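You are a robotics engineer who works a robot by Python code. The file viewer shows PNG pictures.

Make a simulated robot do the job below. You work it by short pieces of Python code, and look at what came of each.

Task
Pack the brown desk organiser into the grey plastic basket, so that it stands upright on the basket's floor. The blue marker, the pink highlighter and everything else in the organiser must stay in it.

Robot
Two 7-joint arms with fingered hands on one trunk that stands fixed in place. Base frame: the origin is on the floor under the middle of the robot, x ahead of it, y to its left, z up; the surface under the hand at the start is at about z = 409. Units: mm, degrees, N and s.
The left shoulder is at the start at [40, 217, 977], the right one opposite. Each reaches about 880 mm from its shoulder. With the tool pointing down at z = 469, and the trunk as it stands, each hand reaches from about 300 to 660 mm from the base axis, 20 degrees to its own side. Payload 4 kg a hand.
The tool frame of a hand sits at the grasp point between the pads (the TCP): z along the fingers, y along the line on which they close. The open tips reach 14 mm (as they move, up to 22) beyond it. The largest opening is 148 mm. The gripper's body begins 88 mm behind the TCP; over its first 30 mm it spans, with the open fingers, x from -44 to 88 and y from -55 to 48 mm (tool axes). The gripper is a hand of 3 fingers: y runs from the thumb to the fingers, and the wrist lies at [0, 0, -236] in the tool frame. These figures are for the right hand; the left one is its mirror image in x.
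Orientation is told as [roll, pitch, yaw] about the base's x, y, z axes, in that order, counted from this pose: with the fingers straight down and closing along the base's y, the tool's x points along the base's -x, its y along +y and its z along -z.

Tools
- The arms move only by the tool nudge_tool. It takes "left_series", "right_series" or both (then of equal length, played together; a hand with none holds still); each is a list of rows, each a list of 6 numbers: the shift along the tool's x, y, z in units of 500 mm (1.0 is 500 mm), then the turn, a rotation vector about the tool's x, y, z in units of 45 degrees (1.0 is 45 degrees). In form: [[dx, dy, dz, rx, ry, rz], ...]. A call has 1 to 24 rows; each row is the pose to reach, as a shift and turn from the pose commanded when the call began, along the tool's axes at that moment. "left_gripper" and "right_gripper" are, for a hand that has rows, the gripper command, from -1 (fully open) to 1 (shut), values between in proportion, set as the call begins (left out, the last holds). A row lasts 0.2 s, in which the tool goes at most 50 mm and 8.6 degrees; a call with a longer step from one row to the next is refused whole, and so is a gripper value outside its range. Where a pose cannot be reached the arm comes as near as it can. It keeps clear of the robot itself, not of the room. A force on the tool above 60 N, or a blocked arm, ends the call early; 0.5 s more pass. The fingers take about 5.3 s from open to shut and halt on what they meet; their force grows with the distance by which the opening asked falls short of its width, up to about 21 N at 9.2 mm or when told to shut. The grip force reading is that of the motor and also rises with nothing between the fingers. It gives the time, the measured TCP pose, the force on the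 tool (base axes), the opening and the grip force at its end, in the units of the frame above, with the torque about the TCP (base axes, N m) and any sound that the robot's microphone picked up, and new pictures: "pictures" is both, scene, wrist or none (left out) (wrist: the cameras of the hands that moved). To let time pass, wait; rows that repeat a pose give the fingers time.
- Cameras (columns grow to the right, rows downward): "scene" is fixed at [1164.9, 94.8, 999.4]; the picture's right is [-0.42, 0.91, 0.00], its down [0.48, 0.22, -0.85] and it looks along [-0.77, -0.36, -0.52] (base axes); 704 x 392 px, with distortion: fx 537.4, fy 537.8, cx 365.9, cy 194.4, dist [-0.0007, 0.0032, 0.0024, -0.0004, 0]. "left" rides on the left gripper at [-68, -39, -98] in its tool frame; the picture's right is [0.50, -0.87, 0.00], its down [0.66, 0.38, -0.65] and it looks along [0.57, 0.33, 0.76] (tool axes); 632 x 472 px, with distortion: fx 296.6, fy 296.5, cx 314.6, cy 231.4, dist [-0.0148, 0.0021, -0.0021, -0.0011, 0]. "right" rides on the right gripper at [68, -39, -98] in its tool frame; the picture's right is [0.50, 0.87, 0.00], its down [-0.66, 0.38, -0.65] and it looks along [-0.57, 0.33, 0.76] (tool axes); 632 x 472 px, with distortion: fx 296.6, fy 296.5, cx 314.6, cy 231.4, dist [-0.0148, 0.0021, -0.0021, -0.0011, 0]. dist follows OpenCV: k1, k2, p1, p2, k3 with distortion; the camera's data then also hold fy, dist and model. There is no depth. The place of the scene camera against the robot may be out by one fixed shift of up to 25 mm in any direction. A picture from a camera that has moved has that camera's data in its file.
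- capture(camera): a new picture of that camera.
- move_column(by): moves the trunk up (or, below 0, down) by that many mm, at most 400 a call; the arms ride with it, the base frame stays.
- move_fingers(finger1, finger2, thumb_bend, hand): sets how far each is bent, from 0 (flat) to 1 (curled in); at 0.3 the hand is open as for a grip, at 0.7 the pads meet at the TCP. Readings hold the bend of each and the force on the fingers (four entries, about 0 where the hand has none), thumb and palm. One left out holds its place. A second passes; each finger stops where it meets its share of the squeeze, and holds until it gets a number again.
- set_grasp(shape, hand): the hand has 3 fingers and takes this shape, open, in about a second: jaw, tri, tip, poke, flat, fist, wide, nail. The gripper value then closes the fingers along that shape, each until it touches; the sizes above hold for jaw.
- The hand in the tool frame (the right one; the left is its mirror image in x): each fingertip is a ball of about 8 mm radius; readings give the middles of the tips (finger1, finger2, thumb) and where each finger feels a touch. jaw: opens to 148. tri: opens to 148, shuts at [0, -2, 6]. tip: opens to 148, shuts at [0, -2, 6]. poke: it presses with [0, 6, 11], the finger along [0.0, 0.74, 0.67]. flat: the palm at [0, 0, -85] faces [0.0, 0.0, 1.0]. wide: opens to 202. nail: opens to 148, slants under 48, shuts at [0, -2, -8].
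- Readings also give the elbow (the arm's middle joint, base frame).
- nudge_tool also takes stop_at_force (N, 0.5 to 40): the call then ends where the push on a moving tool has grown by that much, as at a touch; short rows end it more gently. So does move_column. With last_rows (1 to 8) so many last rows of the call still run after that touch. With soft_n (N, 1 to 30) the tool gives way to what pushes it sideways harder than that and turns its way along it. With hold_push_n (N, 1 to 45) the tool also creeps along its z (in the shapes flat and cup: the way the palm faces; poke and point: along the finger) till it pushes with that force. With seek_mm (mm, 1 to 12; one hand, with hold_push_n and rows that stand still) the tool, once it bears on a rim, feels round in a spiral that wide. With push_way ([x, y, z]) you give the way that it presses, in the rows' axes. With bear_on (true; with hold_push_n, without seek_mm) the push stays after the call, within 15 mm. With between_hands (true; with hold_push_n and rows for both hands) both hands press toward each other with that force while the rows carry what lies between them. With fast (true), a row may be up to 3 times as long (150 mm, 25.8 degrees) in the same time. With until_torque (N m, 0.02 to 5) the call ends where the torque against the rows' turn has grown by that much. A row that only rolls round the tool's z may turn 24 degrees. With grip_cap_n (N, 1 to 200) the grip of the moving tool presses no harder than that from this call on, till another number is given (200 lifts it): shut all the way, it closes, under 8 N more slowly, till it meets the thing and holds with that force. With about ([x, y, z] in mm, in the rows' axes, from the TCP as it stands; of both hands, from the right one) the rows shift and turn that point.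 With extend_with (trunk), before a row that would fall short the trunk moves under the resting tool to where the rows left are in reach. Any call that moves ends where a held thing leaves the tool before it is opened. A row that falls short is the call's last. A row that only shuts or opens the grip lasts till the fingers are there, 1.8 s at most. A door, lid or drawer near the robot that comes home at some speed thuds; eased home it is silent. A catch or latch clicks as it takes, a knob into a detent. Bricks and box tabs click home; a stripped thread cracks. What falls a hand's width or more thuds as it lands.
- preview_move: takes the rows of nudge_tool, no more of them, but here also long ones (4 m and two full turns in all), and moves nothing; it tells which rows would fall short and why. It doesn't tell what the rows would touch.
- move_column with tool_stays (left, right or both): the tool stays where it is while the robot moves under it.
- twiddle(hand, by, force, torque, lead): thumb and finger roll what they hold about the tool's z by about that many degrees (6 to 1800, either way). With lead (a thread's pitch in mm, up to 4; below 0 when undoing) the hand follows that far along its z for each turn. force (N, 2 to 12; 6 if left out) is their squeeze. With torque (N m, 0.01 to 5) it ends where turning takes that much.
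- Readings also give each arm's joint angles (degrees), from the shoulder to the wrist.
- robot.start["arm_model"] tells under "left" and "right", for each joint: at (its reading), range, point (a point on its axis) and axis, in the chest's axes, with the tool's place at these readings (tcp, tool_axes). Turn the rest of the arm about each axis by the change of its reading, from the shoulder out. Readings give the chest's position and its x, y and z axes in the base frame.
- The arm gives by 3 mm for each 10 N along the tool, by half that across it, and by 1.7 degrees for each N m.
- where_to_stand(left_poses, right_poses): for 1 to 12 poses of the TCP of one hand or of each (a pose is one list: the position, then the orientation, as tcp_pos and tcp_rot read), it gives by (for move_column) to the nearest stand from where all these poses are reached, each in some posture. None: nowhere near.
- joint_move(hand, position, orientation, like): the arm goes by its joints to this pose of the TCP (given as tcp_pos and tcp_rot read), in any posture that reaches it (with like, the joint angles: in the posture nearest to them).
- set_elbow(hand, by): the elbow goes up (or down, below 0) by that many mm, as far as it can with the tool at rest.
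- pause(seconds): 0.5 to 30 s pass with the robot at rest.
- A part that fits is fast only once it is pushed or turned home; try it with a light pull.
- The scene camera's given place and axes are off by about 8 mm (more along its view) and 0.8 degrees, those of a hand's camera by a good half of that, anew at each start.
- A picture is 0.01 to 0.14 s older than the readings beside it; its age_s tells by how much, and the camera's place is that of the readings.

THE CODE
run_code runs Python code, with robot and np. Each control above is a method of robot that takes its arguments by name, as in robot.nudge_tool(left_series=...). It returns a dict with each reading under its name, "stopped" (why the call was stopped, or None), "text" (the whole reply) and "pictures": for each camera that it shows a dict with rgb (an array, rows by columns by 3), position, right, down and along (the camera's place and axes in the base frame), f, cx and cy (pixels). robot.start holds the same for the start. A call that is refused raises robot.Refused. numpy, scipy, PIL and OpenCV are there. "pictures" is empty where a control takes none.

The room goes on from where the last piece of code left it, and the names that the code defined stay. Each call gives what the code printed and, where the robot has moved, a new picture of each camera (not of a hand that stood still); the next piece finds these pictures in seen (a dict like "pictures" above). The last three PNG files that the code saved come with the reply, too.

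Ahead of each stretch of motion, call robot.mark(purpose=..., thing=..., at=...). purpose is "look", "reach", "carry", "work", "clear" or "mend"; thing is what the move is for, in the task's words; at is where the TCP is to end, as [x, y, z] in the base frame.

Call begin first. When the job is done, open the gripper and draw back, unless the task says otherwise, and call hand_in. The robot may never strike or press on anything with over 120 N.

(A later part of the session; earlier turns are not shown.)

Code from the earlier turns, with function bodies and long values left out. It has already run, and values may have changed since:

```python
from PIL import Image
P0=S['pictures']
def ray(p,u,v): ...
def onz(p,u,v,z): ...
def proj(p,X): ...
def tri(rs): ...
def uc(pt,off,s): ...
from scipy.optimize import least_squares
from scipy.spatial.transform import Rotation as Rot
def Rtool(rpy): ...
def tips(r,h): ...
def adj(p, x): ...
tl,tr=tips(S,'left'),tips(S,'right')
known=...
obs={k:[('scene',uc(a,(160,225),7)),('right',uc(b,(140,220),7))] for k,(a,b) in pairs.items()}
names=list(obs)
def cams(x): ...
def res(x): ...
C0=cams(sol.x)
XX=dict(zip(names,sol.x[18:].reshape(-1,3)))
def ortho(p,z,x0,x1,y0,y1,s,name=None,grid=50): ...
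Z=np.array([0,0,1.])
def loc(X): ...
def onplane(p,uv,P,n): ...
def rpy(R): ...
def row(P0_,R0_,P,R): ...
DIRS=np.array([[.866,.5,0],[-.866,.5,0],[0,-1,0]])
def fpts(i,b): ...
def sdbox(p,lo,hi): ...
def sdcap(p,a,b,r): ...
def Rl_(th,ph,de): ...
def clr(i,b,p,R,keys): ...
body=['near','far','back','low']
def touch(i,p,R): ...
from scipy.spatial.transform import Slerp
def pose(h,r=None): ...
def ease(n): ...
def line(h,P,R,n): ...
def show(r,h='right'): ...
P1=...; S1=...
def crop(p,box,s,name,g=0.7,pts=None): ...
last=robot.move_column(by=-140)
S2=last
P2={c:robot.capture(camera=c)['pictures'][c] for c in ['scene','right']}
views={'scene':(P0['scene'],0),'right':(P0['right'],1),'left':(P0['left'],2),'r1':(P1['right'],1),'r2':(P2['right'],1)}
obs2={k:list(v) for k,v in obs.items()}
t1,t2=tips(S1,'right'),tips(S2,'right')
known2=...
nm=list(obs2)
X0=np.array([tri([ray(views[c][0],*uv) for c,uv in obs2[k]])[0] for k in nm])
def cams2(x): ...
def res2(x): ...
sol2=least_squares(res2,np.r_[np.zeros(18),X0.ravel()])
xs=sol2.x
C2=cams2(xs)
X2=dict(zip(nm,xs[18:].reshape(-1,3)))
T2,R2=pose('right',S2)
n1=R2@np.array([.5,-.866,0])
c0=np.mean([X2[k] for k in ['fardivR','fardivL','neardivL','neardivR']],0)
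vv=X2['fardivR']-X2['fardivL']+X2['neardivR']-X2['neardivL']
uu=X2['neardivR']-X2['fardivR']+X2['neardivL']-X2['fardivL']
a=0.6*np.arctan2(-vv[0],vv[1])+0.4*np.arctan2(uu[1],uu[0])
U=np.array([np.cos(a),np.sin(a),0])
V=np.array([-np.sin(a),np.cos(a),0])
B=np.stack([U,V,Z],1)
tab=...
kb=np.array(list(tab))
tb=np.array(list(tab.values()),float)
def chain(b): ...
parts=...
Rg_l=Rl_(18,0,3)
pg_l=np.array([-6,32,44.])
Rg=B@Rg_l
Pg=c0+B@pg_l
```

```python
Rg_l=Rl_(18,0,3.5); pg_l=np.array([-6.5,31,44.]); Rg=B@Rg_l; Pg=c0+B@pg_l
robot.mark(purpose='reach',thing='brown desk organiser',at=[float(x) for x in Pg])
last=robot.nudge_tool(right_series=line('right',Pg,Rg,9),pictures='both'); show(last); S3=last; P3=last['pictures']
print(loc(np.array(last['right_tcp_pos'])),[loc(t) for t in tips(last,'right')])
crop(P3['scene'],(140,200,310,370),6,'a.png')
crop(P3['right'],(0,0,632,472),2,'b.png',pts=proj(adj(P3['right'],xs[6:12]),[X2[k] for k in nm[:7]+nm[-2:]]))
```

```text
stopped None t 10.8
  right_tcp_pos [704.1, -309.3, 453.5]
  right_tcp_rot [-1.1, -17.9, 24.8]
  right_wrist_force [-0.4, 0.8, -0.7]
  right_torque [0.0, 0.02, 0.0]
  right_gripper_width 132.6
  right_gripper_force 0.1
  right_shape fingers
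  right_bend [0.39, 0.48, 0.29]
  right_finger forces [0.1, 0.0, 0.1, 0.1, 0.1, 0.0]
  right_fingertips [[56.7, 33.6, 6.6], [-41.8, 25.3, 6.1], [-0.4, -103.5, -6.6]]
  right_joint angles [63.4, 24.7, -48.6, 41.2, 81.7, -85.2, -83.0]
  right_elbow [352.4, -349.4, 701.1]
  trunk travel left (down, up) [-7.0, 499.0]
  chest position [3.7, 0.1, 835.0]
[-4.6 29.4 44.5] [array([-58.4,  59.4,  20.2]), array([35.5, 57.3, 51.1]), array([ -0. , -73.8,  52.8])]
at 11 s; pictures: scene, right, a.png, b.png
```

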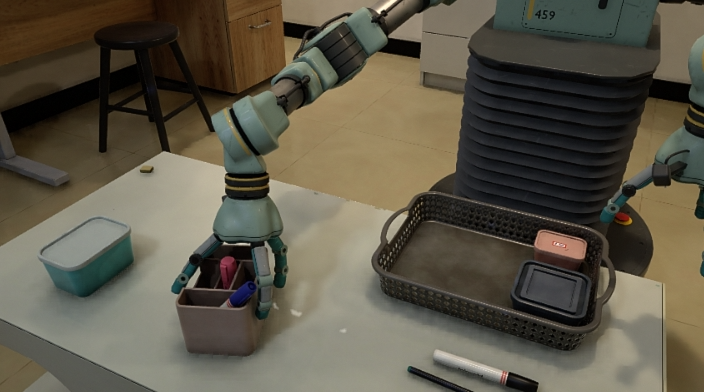

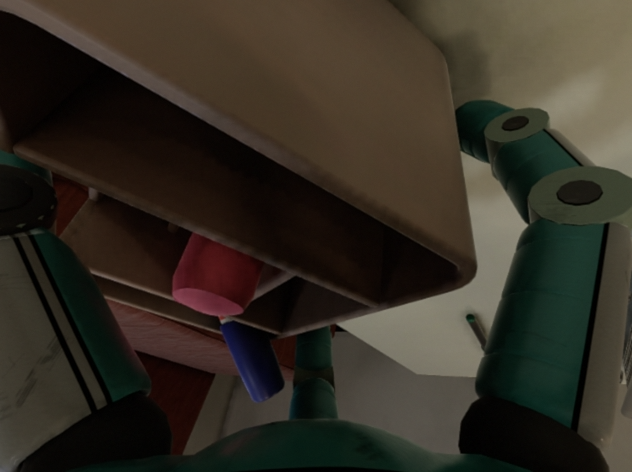

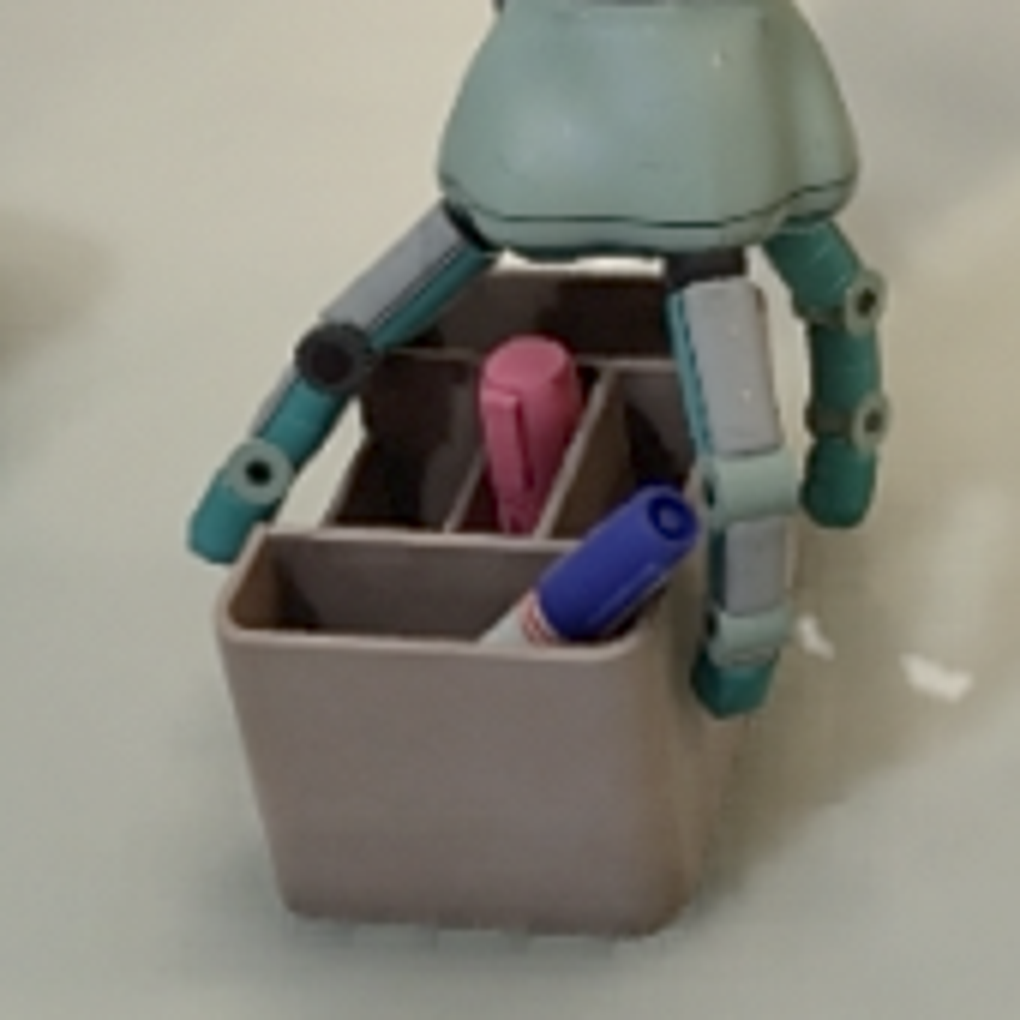

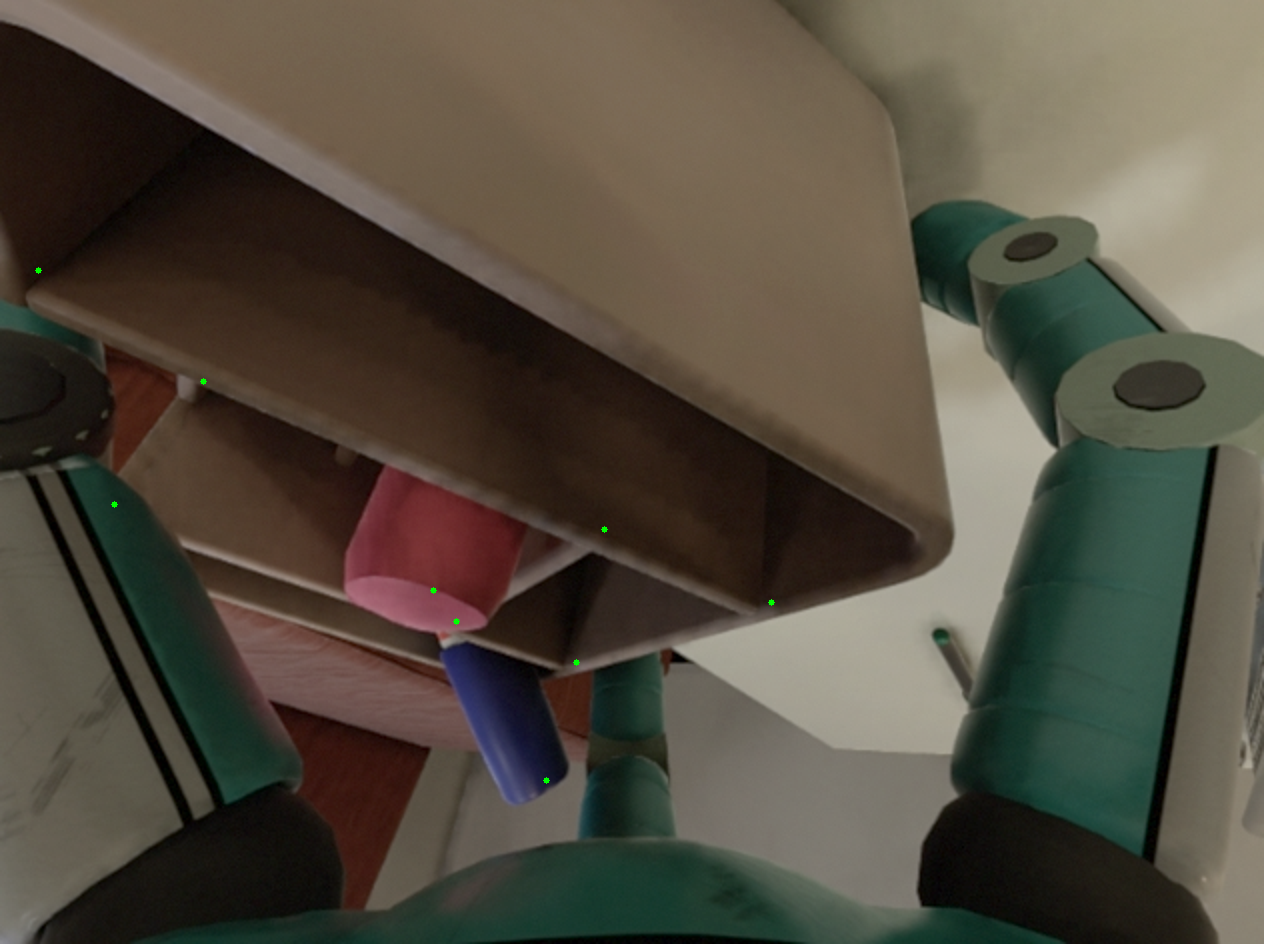

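```python
last=robot.move_fingers(finger1=0.50,finger2=0.56,thumb_bend=0.42,hand='right'); print(last['text']); S4=last
print(loc(np.array(last['right_tcp_pos'])),[loc(t) for t in tips(last,'right')])
P4={c:robot.capture(camera=c)['pictures'][c] for c in ['scene','right']}
crop(P4['scene'],(140,200,310,370),6,'a.png')
```

```text
time_s: 12.1
left_tcp_pos: [438.4, 214.1, 562.3]
left_tcp_rot: [0.0, 0.2, 0.0]
left_wrist_force: [-0.1, 0.1, 0.1]
left_mean force: [0.13, -0.09, 0.33]
left_torque: [-0.03, 0.02, 0.01]
left_gripper_width: 147.9
left_gripper_force: 0.1
left_shape: jaw
left_bend: [0.3, 0.3, 0.3]
left_finger forces: [0.0, 0.0, 0.0, 0.1, 0.0, 0.1]
left_fingertips: [[-71.0, 40.5, 6.5], [71.1, 41.1, 5.9], [-0.3, -82.0, 5.8]]
left_joint angles: [101.1, 44.9, -112.4, 116.4, -115.1, 87.5, -45.7]
left_elbow: [313.5, 454.6, 879.7]
right_tcp_pos: [703.4, -308.7, 456.1]
right_tcp_rot: [-1.5, -18.0, 25.0]
right_wrist_force: [0.5, 0.1, 3.4]
right_mean force: [0.43, -0.21, 2.6]
right_torque: [-0.07, 0.03, 0.01]
right_gripper_width: 109.5
right_gripper_force: 18.1
right_shape: fingers
right_bend: [0.47, 0.51, 0.33]
right_finger forces: [8.0, 10.2, 0.0, 0.0, 18.3, 0.0]
right_fingertips: [[42.5, 29.9, 7.0], [-33.5, 27.6, 6.2], [0.3, -87.1, 3.4]]
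right_touch: [[41.6, 25.0, 7.3], [-32.6, 22.1, 6.9], [1.3, -74.0, -14.3]]
right_joint angles: [63.4, 25.0, -48.8, 42.2, 81.4, -85.5, -82.0]
right_elbow: [352.8, -351.2, 702.9]
trunk travel left (down, up): [-7.0, 499.0]
chest position: [3.4, 0.2, 835.0]
chest axes: [[1.0, 0.0, -0.0045], [0.0, 1.0, -0.0002], [0.0045, 0.0002, 1.0]]
[-5.  30.2 47.1] [array([-45. ,  57.2,  26.6]), array([27. , 60. , 50.9]), array([  1.1, -56.7,  45.9])]
at 12 s; pictures: scene, right, a.png
```

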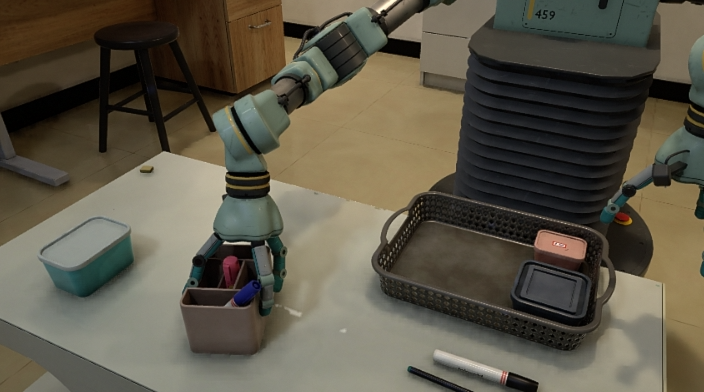

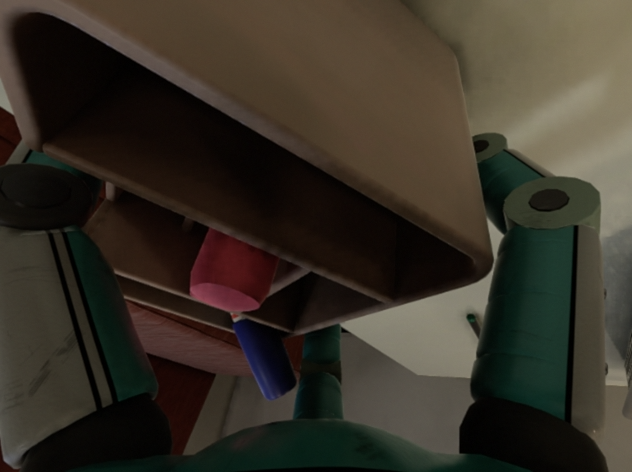

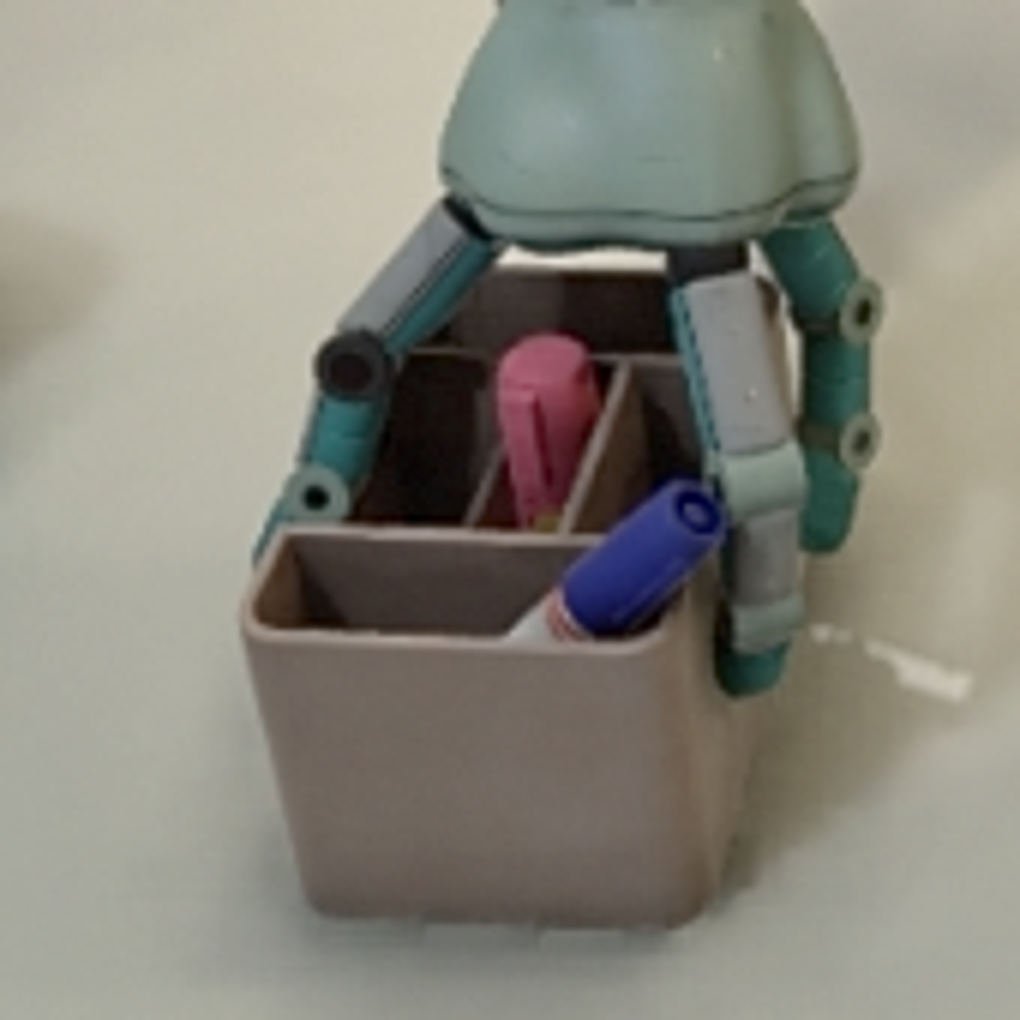

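```python
robot.mark(purpose='carry',thing='brown desk organiser',at=[456,-38,459])
last=robot.move_column(by=100); show(last); S5=last
P5={c:robot.capture(camera=c)['pictures'][c] for c in ['scene','right']}
crop(P5['scene'],(130,150,310,330),6,'a.png')
Image.fromarray((255*((P4['right']['rgb']/2.+P5['right']['rgb']/2.)/255)**.7).astype(np.uint8)).resize((1264,944)).save('b.png')
```

```text
stopped the held thing left the tool; the commanded pose is now the measured one t 13.4
  right_tcp_pos [702.5, -307.1, 495.7]
  right_tcp_rot [-1.2, -17.9, 24.7]
  right_wrist_force [-0.2, 0.1, 0.4]
  right_torque [-0.08, -0.03, -0.04]
  right_gripper_width 79.9
  right_gripper_force 0.1
  right_shape fingers
  right_bend [0.51, 0.58, 0.34]
  right_finger forces [0.0, 0.0, 0.1, 0.0, 0.1, 0.0]
  right_fingertips [[38.4, 19.0, 7.1], [-27.4, 13.3, 4.9], [0.4, -68.6, 10.1]]
  right_joint angles [63.3, 24.9, -48.9, 41.9, 81.7, -85.4, -82.3]
  right_elbow [354.8, -352.5, 740.7]
  trunk travel left (down, up) [-45.0, 461.0]
  chest position [4.6, 1.1, 878.6]
at 14 s; pictures: scene, right, left, a.png, b.png
```

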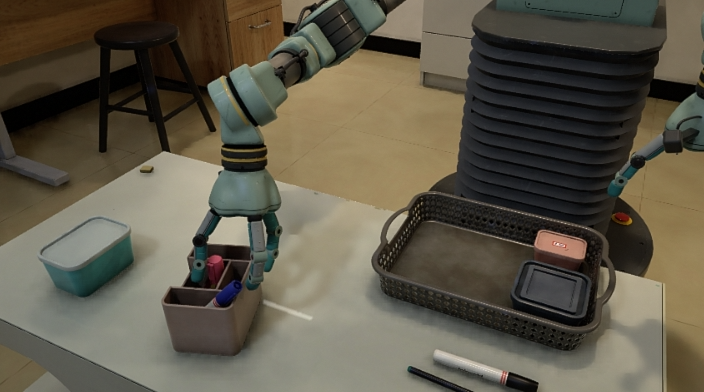

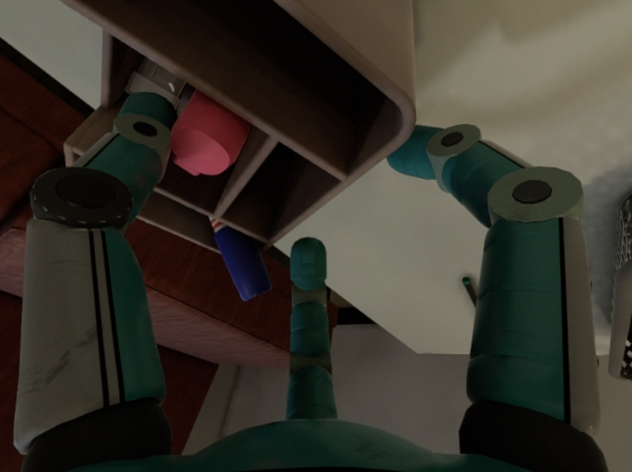

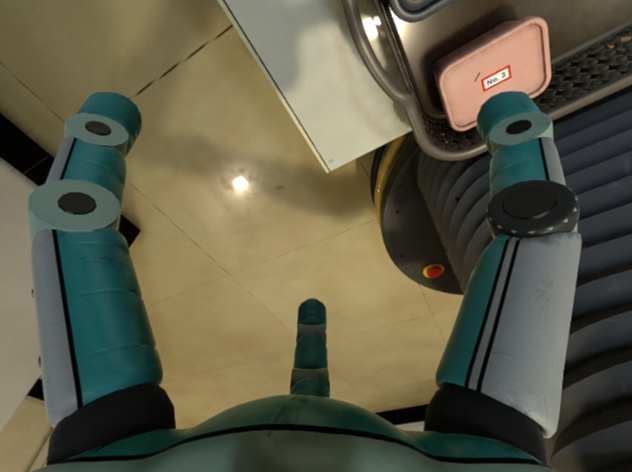

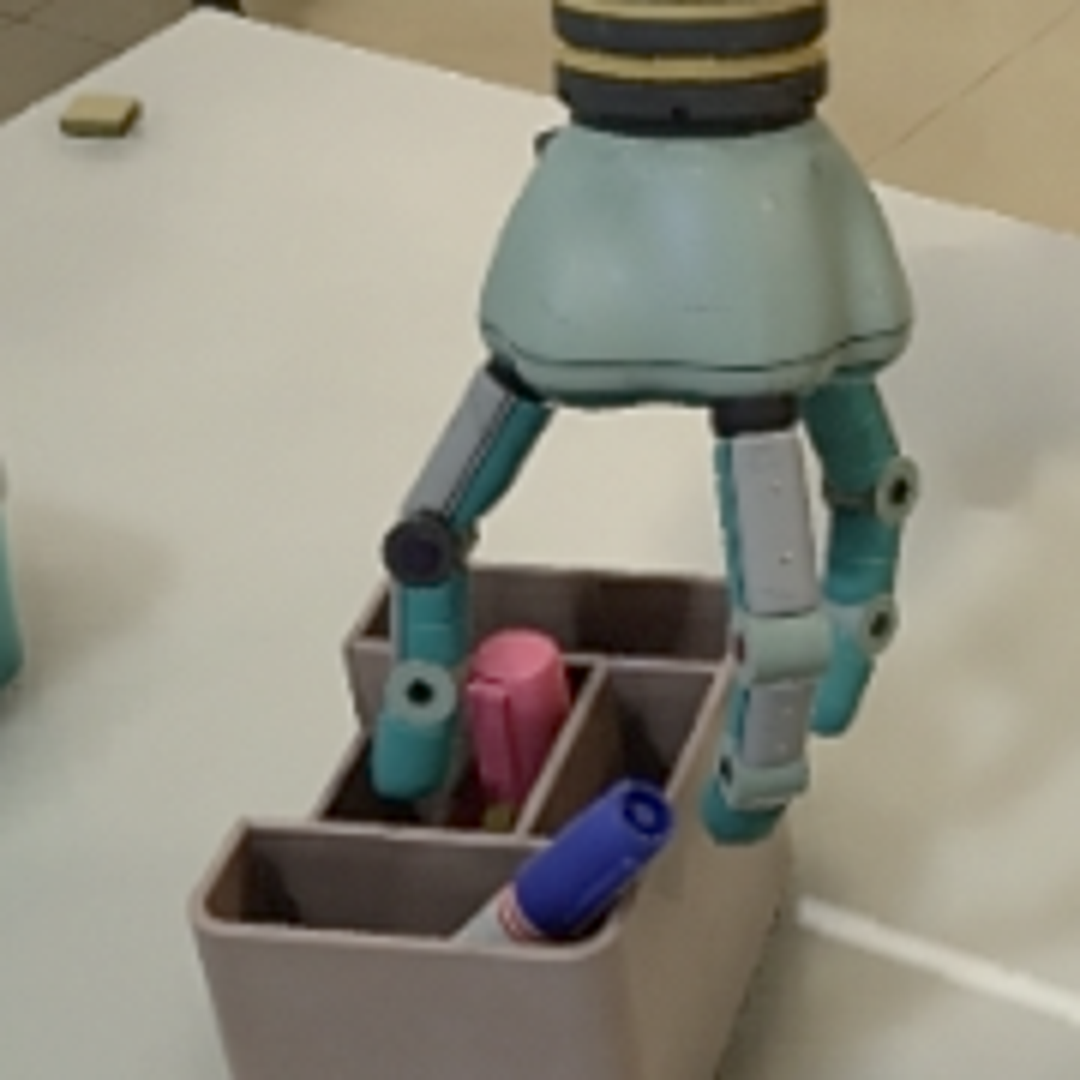

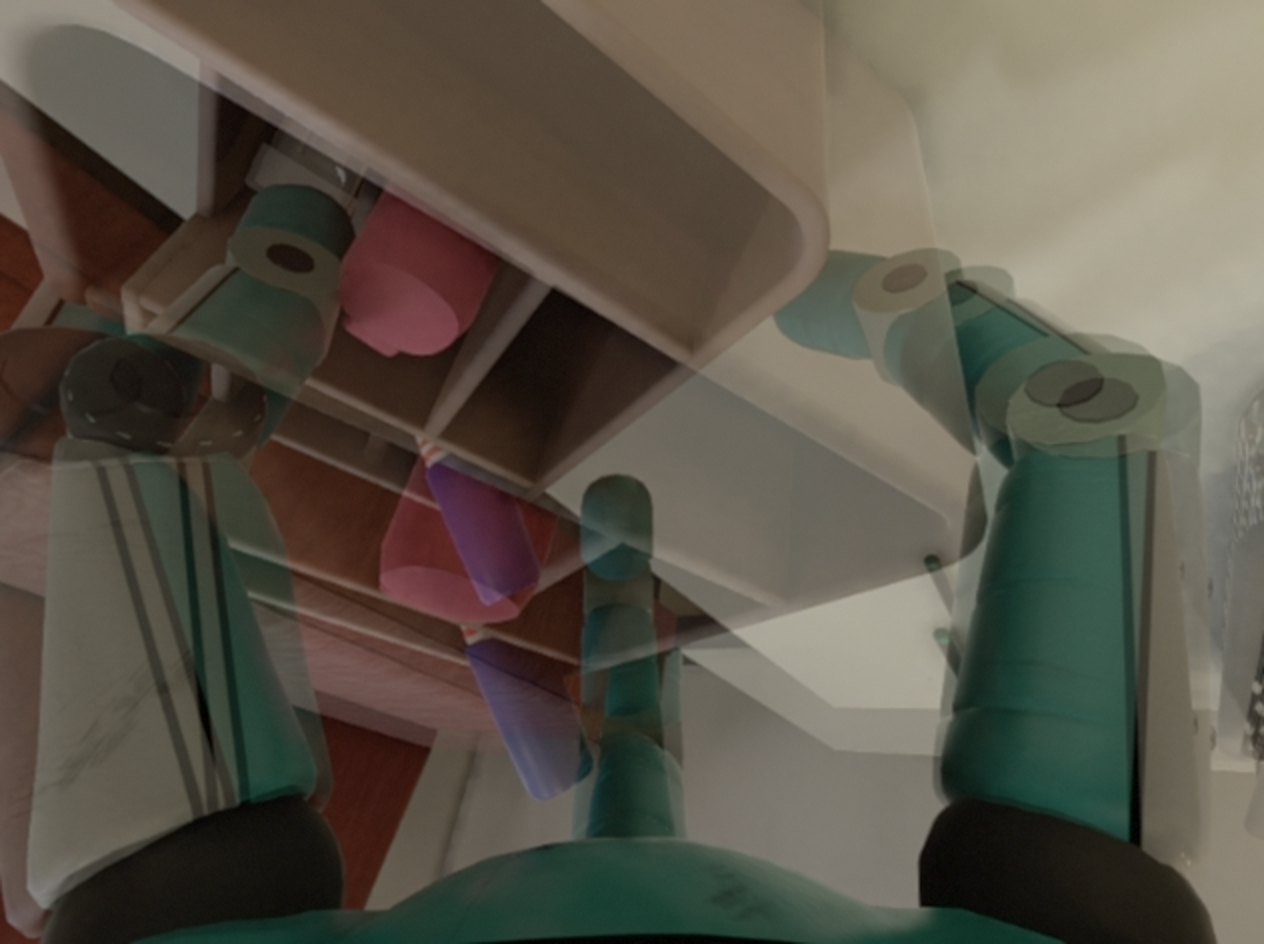

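```python
crop(P5['right'],(40,0,440,310),3,'a.png')
crop(P5['scene'],(145,225,295,370),7,'b.png')
print(S5['text'][:200]); print([k for k in S5 if not k.startswith(('left','right'))])
```

```text
time_s: 13.4
left_tcp_pos: [437.6, 214.7, 605.6]
left_tcp_rot: [0.1, 0.3, 0.1]
left_wrist_force: [-0.1, 0.9, 0.2]
left_torque: [-0.03, -0.04, -0.02]
left_gripper_width: 147.9
left_gripper_force: 0.1
l
['stopped', 'text', 'time_s', 'trunk travel left (down, up)', 'chest position', 'chest axes', 'pictures']
at 14 s; pictures: a.png, b.png
```

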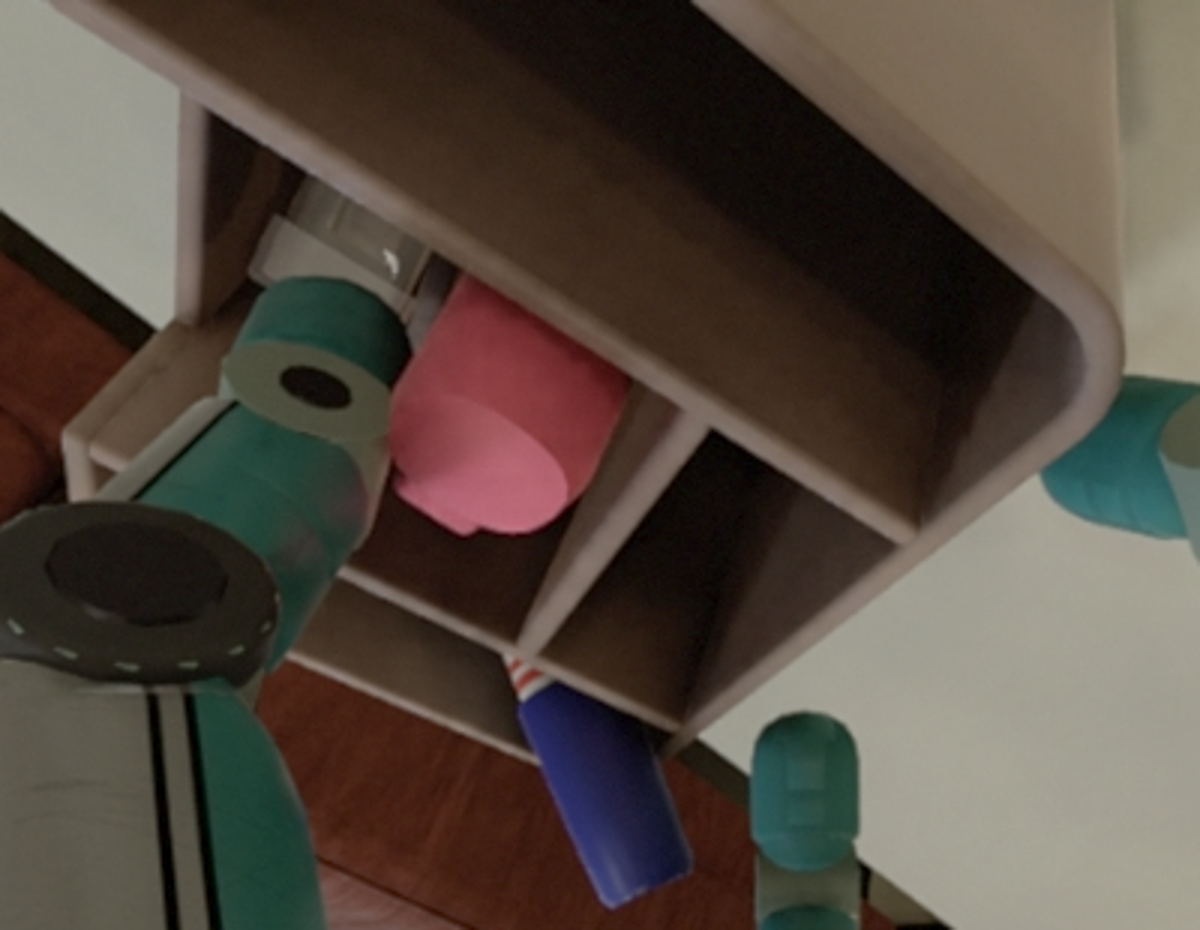

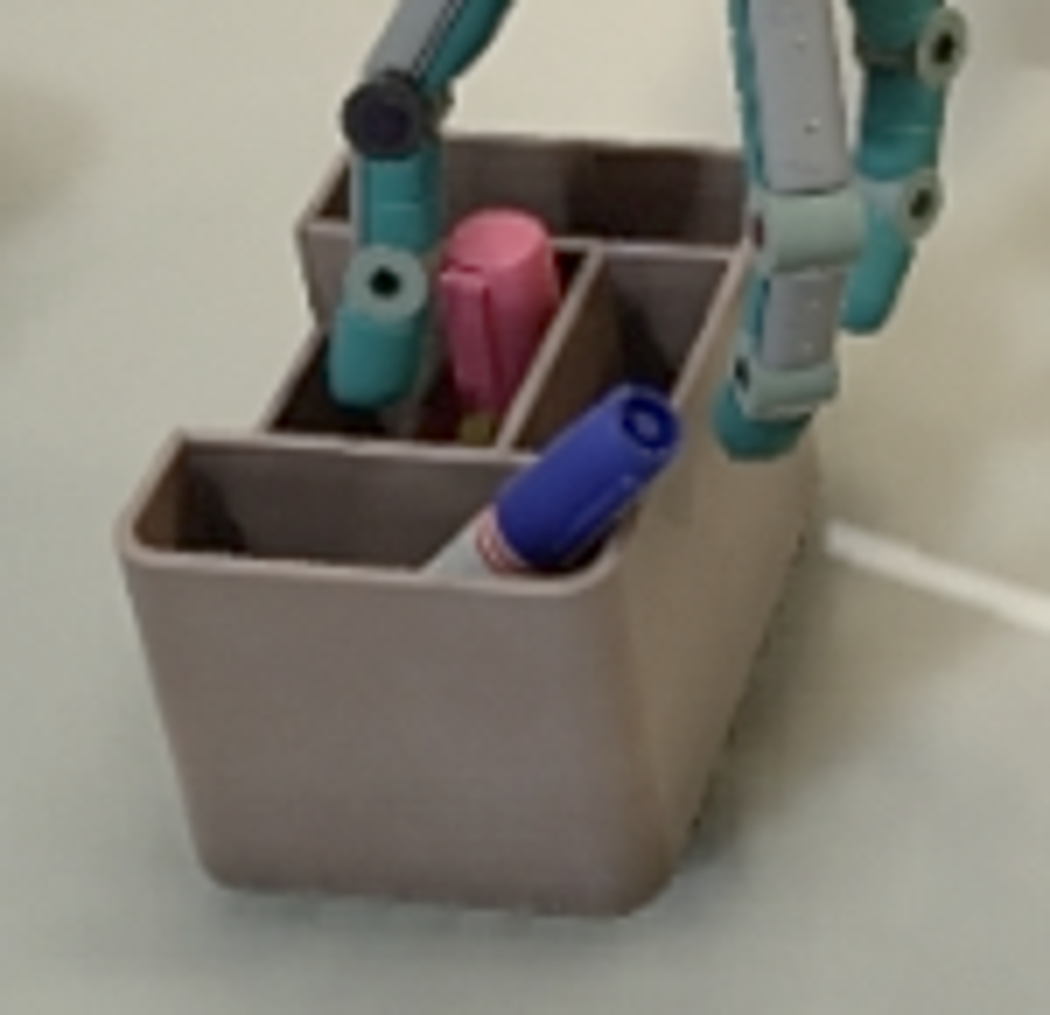

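```python
cs=adj(P5['scene'],xs[:6]); cr=adj(P5['right'],xs[6:12])
pp={'fardivR':((737,254),(915,542)),'Tfar':((596,246),(703,415)),'Tnear':((503,452),(524,655)),'neardivL':((180,436),(72,440)),'pink':((497,238),(480,465)),'blue':((647,423),(648,886))}
X5={}
for k,(s_,r_) in pp.items():
    s_=uc(s_,(145,225),7); r_=uc(r_,(40,0),3)
    X5[k],e=tri([ray(cs,*s_),ray(cr,*r_)]); print(k,X5[k],np.array(e),loc(X5[k]),loc(onz(cs,*s_,493.3)),loc(onz(cr,*r_,494)))
X5['fardivL']=onz(cs,*uc((302,228),(145,225),7),493.3); X5['neardivR']=onz(cr,*uc((686,737),(40,0),3),494)
print(loc(X5['fardivL']),loc(X5['neardivR']))
ks=['fardivR','fardivL','Tfar','Tnear','neardivL','neardivR']
M=np.array([loc(X2[k]) for k in ks]); print(M)
Mloc=dict(zip(ks,M))
f=least_squares(lambda x:(M[:,:2]@np.array([[np.cos(x[2]),np.sin(x[2])],[-np.sin(x[2]),np.cos(x[2])]])+x[:2]-np.array([X5[k][:2] for k in ks])).ravel(),[*c0[:2],a])
print(f.x[:2],np.degrees(f.x[2]),f.fun)
c0=np.array([*f.x[:2],409]); a=f.x[2]
U=np.array([np.cos(a),np.sin(a),0]); V=np.array([-np.sin(a),np.cos(a),0]); B=np.stack([U,V,Z],1)
print('low',loc(onplane(cr,uc((188,320),(40,0),3),c0+30.5*U,U)),loc(onplane(cs,uc((322,330),(145,225),7),c0-30.5*U,U)))
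print('near end rim',loc(onz(cr,*uc((880,130),(40,0),3),494)))
print('TCP',loc(np.array(S5['right_tcp_pos'])),[loc(t) for t in tips(S5,'right')], 'pink',loc(X5['pink']),'blue',loc(X5['blue']))
for th,ph,de,p in [(16,0,30,[-39,0,46]),(18,0,30,[-39,0,38]),(16,0,30,[-39,0,38]),(14,0,30,[-39,0,38]),(16,-2,30,[-39,0,38])]:
    p=np.array(p,float);R=Rl_(th,ph,de)
    W=c0+B@(p-236*R[:,2]); print('\n',th,ph,de,p,'wrist dist',np.linalg.norm(W-[40,-216,836]),np.linalg.norm(W-[40,-216,880]))
    for i in range(3):
        b=touch(i,p,R); q,rad=fpts(i,b); q=q@R.T+p
        dd=np.min([parts[k](q)-rad for k in body],0)
        print(i,round(b,3),'tip',q[-1],'contact',q[dd.argmin()],clr(i,b,p,R,['near','blue','pink']))
        print('     ',dd[::2])
    palm=np.array([[r*np.cos(t),r*np.sin(t),-85] for r in (0,20,35,48) for t in np.linspace(0,6.28,24)])@R.T+p
    print('palm',{k:round(parts[k](palm).min()) for k in parts})
```

```text
fardivR [ 681.4 -317.6  495.5] [0.3 0.3] [-28.8  29.8  86.5] [-31.2  28.7  84.3] [-27.6  30.9  85. ]
Tfar [ 691.9 -344.9  495.6] [0.5 0.5] [-28.7   0.6  86.6] [-31.4  -1.   84.3] [-27.5   1.3  85. ]
Tnear [ 750.4 -323.7  495.4] [0.5 0.5] [33.5 -0.6 86.4] [31.3 -1.  84.3] [36.2 -0.9 85. ]
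neardivL [ 772.5 -383.9  494.5] [0.8 0.8] [ 32.5 -64.7  85.5] [ 31.7 -64.5  84.3] [ 33.9 -66.   85. ]
pink [ 709.  -356.2  506.3] [0.6 0.6] [-16.9 -16.1  97.3] [-32.4 -22.1  84.3] [ -1.7 -17.8  85. ]
blue [ 752.  -285.3  518.6] [0.4 0.4] [ 48.7  34.6 109.6] [21.  24.3 84.3] [115.3  55.1  85. ]
[-32.3 -63.4  84.3] [38.9 30.2 85. ]
[[-31.7  46.3  84.8]
 [-31.8 -46.1  83.9]
 [-31.4  16.8  84.6]
 [ 30.4  16.6  84.4]
 [ 32.  -46.5  83.8]
 [ 31.5  46.4  84.4]]
[ 727.3 -350. ] 19.030913797792202 [ 0.9  1.   0.8  1.9  0.2  0.5  0.3 -0.8  0.2  0.3 -2.4 -3. ]
low [ 30.5 -46.8  59.1] [-30.5 -46.5  59.2]
near end rim [-66.1  14.8  85. ]
TCP [-9.5 48.7 86.7] [array([-45.4,  64.1,  67.8]), array([16.7, 64.6, 90.2]), array([ -0.4, -19.5,  78.3])] pink [-19.4   0.1  97.3] blue [ 44.4  53.1 109.6]

 16 0 30 [-39.   0.  46.] wrist dist 631.5580315805908 643.7127188060707
0 0.544 tip [-73.   0.  30.] contact [-73.   0.  30.] {'near': -0.0, 'blue': 104.9, 'pink': 47.0}
      [44.  34.1 28.4 28.6 31.6 27.  22.4 17.7 15.9 11.4  6.8  2.3]
1 0.402 tip [-6.6 55.2 48.5] contact [-6.6 55.2 48.5] {'near': 9.6, 'blue': 46.7, 'pink': 31.7}
      [47.  35.3 23.5 12.4 10.4  4.1  2.8  3.8  4.8  3.4  2.   0.6]
2 0.402 tip [ -6.6 -55.2  48.5] contact [ -6.6 -55.2  48.5] {'near': 9.6, 'blue': 50.2, 'pink': 33.4}
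      [47.  35.3 23.5 13.2 12.8  9.6 11.3 12.8 10.1  5.4  2.1  0.6]
palm {'near': 41, 'far': 73, 'back': 50, 'low': 78, 'blue': 71, 'pink': 37, 'table': 114}

 18 0 30 [-39.   0.  38.] wrist dist 627.9612634905156 640.8992172831755
0 0.542 tip [-72.8   0.   20.7] contact [-72.8   0.   20.7] {'near': -0.2, 'blue': 105.7, 'pink': 48.8}
      [38.3 30.7 28.4 29.9 32.7 27.8 22.9 18.  16.1 11.4  6.8  2.1]
1 0.402 tip [-6.7 55.2 41.6] contact [-6.7 55.2 41.6] {'near': 4.7, 'blue': 49.9, 'pink': 29.3}
      [38.6 27.1 15.7  5.2  4.5  1.9  2.8  3.8  4.8  3.4  2.   0.6]
2 0.402 tip [ -6.7 -55.2  41.6] contact [ -6.7 -55.2  41.6] {'near': 4.7, 'blue': 47.9, 'pink': 31.0}
      [38.6 27.1 15.7  5.7  6.7  6.9 10.3  7.6  6.   3.4  2.   0.6]
palm {'near': 33, 'far': 70, 'back': 43, 'low': 70, 'blue': 71, 'pink': 30, 'table': 104}

 16 0 30 [-39.   0.  38.] wrist dist 633.5580660760995 646.2200400705942
0 0.544 tip [-73.   0.  22.] contact [-73.   0.  22.] {'near': -0.0, 'blue': 105.8, 'pink': 48.7}
      [37.8 29.6 26.7 28.6 31.6 27.  22.4 17.7 15.9 11.4  6.8  2.3]
1 0.402 tip [-6.6 55.2 40.5] contact [-6.6 55.2 40.5] {'near': 5.5, 'blue': 48.7, 'pink': 28.4}
      [39.  27.3 15.5  4.8  4.1  1.9  2.8  3.8  4.8  3.4  2.   0.6]
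2 0.402 tip [ -6.6 -55.2  40.5] contact [ -6.6 -55.2  40.5] {'near': 5.5, 'blue': 47.4, 'pink': 30.1}
      [39.  27.3 15.5  5.9  7.5  8.1 11.3  7.   5.7  3.4  2.   0.6]
palm {'near': 33, 'far': 67, 'back': 43, 'low': 70, 'blue': 68, 'pink': 29, 'table': 106}

 14 0 30 [-39.   0.  38.] wrist dist 639.3443629724225 651.7500386047651
0 0.548 tip [-72.8   0.   23.4] contact [-72.8   0.   23.4] {'near': -0.2, 'blue': 105.4, 'pink': 48.3}
      [37.5 28.6 25.  27.  30.3 25.9 21.5 17.1 15.4 10.9  6.5  2. ]
1 0.402 tip [-6.5 55.2 39.4] contact [-6.5 55.2 39.4] {'near': 6.3, 'blue': 46.9, 'pink': 27.6}
      [39.3 27.3 15.3  4.3  3.7  1.9  2.8  3.8  4.8  3.4  2.   0.6]
2 0.402 tip [ -6.5 -55.2  39.4] contact [ -6.5 -55.2  39.4] {'near': 6.3, 'blue': 47.0, 'pink': 29.4}
      [39.3 27.3 15.3  6.3  8.4  9.4 12.4  6.4  5.3  3.4  2.   0.6]
palm {'near': 34, 'far': 65, 'back': 42, 'low': 69, 'blue': 65, 'pink': 28, 'table': 109}

 16 -2 30 [-39.   0.  38.] wrist dist 629.2440190551766 642.0005559420122
0 0.544 tip [-73.   -0.6  22. ] contact [-73.   -0.6  22. ] {'near': -0.0, 'blue': 105.7, 'pink': 48.7}
      [37.8 29.6 26.7 28.6 31.6 27.  22.4 17.7 15.9 11.4  6.8  2.3]
1 0.402 tip [-6.6 55.2 38.6] contact [-6.6 55.2 38.6] {'near': 5.1, 'blue': 49.3, 'pink': 30.0}
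      [37.9 25.9 13.9  4.   4.5  3.4  4.1  4.7  5.6  4.   2.4  0.7]
2 0.402 tip [ -6.6 -55.1  42.4] contact [ -6.6 -55.1  42.4] {'near': 5.6, 'blue': 48.0, 'pink': 28.6}
      [40.  28.5 17.   6.9  7.6  7.2 10.6  7.6  5.8  2.8  1.6  0.4]
palm {'near': 32, 'far': 67, 'back': 41, 'low': 68, 'blue': 67, 'pink': 29, 'table': 106}
at 14 s; pictures: none, as the robot has not moved
```

```python
T5,R5=pose('right',S5)
for uv,w in [((145,128.3),8.4),((85.3,190.7),9.8)]:
    print('thumb joint',R5.T@(onplane(cr,uv,T5+R5[:,0]*w,R5[:,0])-T5))
parts.update({'near':lambda p:sdbox(p,[-66,-47.3,0],[-30.5,47.3,86]),'low':lambda p:sdbox(p,[-31,-47.3,0],[31,47.3,59]),
  'blue':lambda p:sdcap(p,[44.5,50,106],[50,-38,10],10),'pink':lambda p:sdcap(p,[-18,0,92],[0,0,10],12)})
Rg_l=Rl_(18,-2,30); pg_l=np.array([-38,0,37.]); Rg=B@Rg_l; Pg=c0+B@pg_l
ps=loc(T5); Rs=B.T@R5; pe=pg_l+[0,0,43]
sl=Slerp([0,1],Rot.from_matrix([Rs,Rg_l]))
def bez(s,mid): return (1-s)**2*ps+2*s*(1-s)*np.array(mid)+s*s*pe
for bo in [(.45,.3,.3),(.42,.3,.28)]:
  for mid in [(ps+pe)/2,[-32,32,84],[-38,38,84],[-44,42,84]]:
    print(bo,mid)
    for i in range(3):
        cl=[clr(i,bo[i],bez(s,mid),sl(s).as_matrix(),parts) for s in np.linspace(0,1,21)]+[clr(i,bo[i],pe-[0,0,d],Rg_l,parts) for d in np.linspace(0,43,10)]
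        print('   ',i,{k:min(c[k] for c in cl) for k in parts})
```

```text
thumb joint [  8.4 -65.9  -9.9]
thumb joint [  9.8 -64.2 -45.7]
(0.45, 0.3, 0.3) [-23.7  24.3  83.3]
    0 {'near': -6.4, 'far': 80.8, 'back': 24.5, 'low': 24.9, 'blue': 90.9, 'pink': 49.5, 'table': 6.2}
    1 {'near': 4.3, 'far': 26.3, 'back': 3.7, 'low': 13.1, 'blue': 20.7, 'pink': 30.9, 'table': 33.5}
    2 {'near': 5.2, 'far': 21.0, 'back': 40.2, 'low': 12.8, 'blue': 47.7, 'pink': 13.0, 'table': 38.4}
(0.45, 0.3, 0.3) [-32, 32, 84]
    0 {'near': -2.0, 'far': 80.8, 'back': 26.0, 'low': 26.7, 'blue': 90.9, 'pink': 54.1, 'table': 6.2}
    1 {'near': 4.3, 'far': 28.6, 'back': 3.7, 'low': 13.1, 'blue': 25.6, 'pink': 30.9, 'table': 33.5}
    2 {'near': 5.2, 'far': 22.6, 'back': 40.2, 'low': 12.8, 'blue': 47.7, 'pink': 13.0, 'table': 38.4}
(0.45, 0.3, 0.3) [-38, 38, 84]
    0 {'near': 1.7, 'far': 80.8, 'back': 26.0, 'low': 26.7, 'blue': 90.9, 'pink': 55.9, 'table': 6.2}
    1 {'near': 4.3, 'far': 28.6, 'back': 3.7, 'low': 13.1, 'blue': 27.9, 'pink': 30.9, 'table': 33.5}
    2 {'near': 5.2, 'far': 22.6, 'back': 40.2, 'low': 12.8, 'blue': 47.7, 'pink': 13.0, 'table': 38.4}
(0.45, 0.3, 0.3) [-44, 42, 84]
    0 {'near': 5.0, 'far': 80.8, 'back': 26.0, 'low': 26.7, 'blue': 90.9, 'pink': 55.9, 'table': 6.2}
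    1 {'near': 4.3, 'far': 28.6, 'back': 3.7, 'low': 13.1, 'blue': 28.1, 'pink': 30.9, 'table': 33.5}
    2 {'near': 5.2, 'far': 22.6, 'back': 40.2, 'low': 12.8, 'blue': 47.7, 'pink': 13.0, 'table': 38.4}
(0.42, 0.3, 0.28) [-23.7  24.3  83.3]
    0 {'near': -1.3, 'far': 86.1, 'back': 29.8, 'low': 30.0, 'blue': 96.5, 'pink': 55.0, 'table': 4.3}
    1 {'near': 4.3, 'far': 26.3, 'back': 3.7, 'low': 13.1, 'blue': 20.7, 'pink': 30.9, 'table': 33.5}
    2 {'near': 6.4, 'far': 21.2, 'back': 42.5, 'low': 14.7, 'blue': 49.9, 'pink': 14.9, 'table': 40.3}
(0.42, 0.3, 0.28) [-32, 32, 84]
    0 {'near': 3.3, 'far': 86.1, 'back': 31.2, 'low': 31.5, 'blue': 96.5, 'pink': 59.7, 'table': 4.3}
    1 {'near': 4.3, 'far': 28.6, 'back': 3.7, 'low': 13.1, 'blue': 25.6, 'pink': 30.9, 'table': 33.5}
    2 {'near': 6.4, 'far': 22.8, 'back': 42.5, 'low': 14.7, 'blue': 49.9, 'pink': 14.9, 'table': 40.3}
(0.42, 0.3, 0.28) [-38, 38, 84]
    0 {'near': 6.9, 'far': 86.1, 'back': 31.2, 'low': 31.5, 'blue': 96.5, 'pink': 61.5, 'table': 4.3}
    1 {'near': 4.3, 'far': 28.6, 'back': 3.7, 'low': 13.1, 'blue': 27.9, 'pink': 30.9, 'table': 33.5}
    2 {'near': 6.4, 'far': 22.8, 'back': 42.5, 'low': 14.7, 'blue': 49.9, 'pink': 14.9, 'table': 40.3}
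(0.42, 0.3, 0.28) [-44, 42, 84]
    0 {'near': 9.9, 'far': 86.1, 'back': 31.2, 'low': 31.5, 'blue': 96.5, 'pink': 61.5, 'table': 4.3}
    1 {'near': 4.3, 'far': 28.6, 'back': 3.7, 'low': 13.1, 'blue': 28.1, 'pink': 30.9, 'table': 33.5}
    2 {'near': 6.4, 'far': 22.8, 'back': 42.5, 'low': 14.7, 'blue': 49.9, 'pink': 14.9, 'table': 40.3}
at 14 s; pictures: none, as the robot has not moved
```

```python
rows=[row(T5,R5,c0+B@bez(s,[-45,43,84]),B@sl(min(s,1)).as_matrix()) for s in ease(8)]
pv=robot.preview_move(right_series=rows); print(pv['text'])
if pv['text'].startswith('every row'):
    robot.mark(purpose='mend',thing='brown desk organiser',at=[float(x) for x in Pg])
    last=robot.move_fingers(finger1=0.44,finger2=0.3,thumb_bend=0.3,hand='right'); show(last)
    p0,r0=pose('right')
    rows=[row(p0,r0,c0+B@bez(s,[-45,43,84]),B@sl(min(s,1)).as_matrix()) for s in ease(8)]
    if abs(last['right_fingertips'][2][1]+82)<5:
        last=robot.nudge_tool(right_series=rows,pictures='both'); show(last); S6=last; P6=last['pictures']
        print(loc(np.array(last['right_tcp_pos'])),[loc(t) for t in tips(last,'right')])
        crop(P6['scene'],(130,190,310,370),6,'a.png')
        crop(P6['right'],(0,0,632,472),2,'b.png',pts=proj(adj(P6['right'],xs[6:12]),c0+(M+[0,0,1.5])@B.T))
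```

```text
every row is in reach
right fingertips at the last pose, as now bent (base frame): [[657.0, -380.0, 473.0], [700.0, -336.0, 492.0], [744.0, -409.0, 496.0]]
stopped None t 15.9
  right_tcp_pos [702.6, -308.2, 498.2]
  right_tcp_rot [-1.3, -18.0, 24.8]
  right_wrist_force [0.4, -0.3, 0.8]
  right_mean force [-0.12, -0.06, -0.18]
  right_torque [0.02, -0.02, -0.01]
  right_gripper_width 105.1
  right_gripper_force 0.0
  right_shape fingers
  right_bend [0.44, 0.3, 0.31]
  right_finger forces [0.0, 0.1, 0.0, 0.0, 0.0, 0.0]
  right_fingertips [[48.5, 27.7, 6.6], [-71.6, 40.8, 6.3], [0.3, -82.1, 5.6]]
  right_joint angles [63.7, 25.5, -49.0, 43.3, 82.2, -86.7, -81.1]
  right_elbow [351.4, -350.5, 740.4]
  trunk travel left (down, up) [-45.0, 461.0]
  chest position [4.3, 0.9, 872.6]
stopped None t 18.0
  right_tcp_pos [691.3, -363.3, 491.4]
  right_tcp_rot [-11.0, -14.4, 50.8]
  right_wrist_force [0.3, 0.8, -0.7]
  right_torque [-0.03, 0.01, -0.02]
  right_gripper_width 105.2
  right_gripper_force 0.1
  right_shape fingers
  right_bend [0.44, 0.29, 0.31]
  right_finger forces [0.0, 0.0, 0.0, 0.0, 0.0, 0.0]
  right_fingertips [[48.5, 27.7, 6.6], [-71.9, 39.8, 6.2], [0.3, -82.1, 5.6]]
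  right_joint angles [62.1, 30.1, -48.8, 44.0, 82.0, -84.5, -110.1]
  right_elbow [338.9, -378.9, 736.6]
  trunk travel left (down, up) [-45.0, 461.0]
  chest position [4.2, 0.8, 872.6]
[-38.4  -0.8  82.4] [array([-89.5,  -1.9,  58.9]), array([ 3.8, 69.9, 87. ]), array([  2.2, -71.7,  92.2])]
at 18 s; pictures: scene, right, a.png, b.png
```

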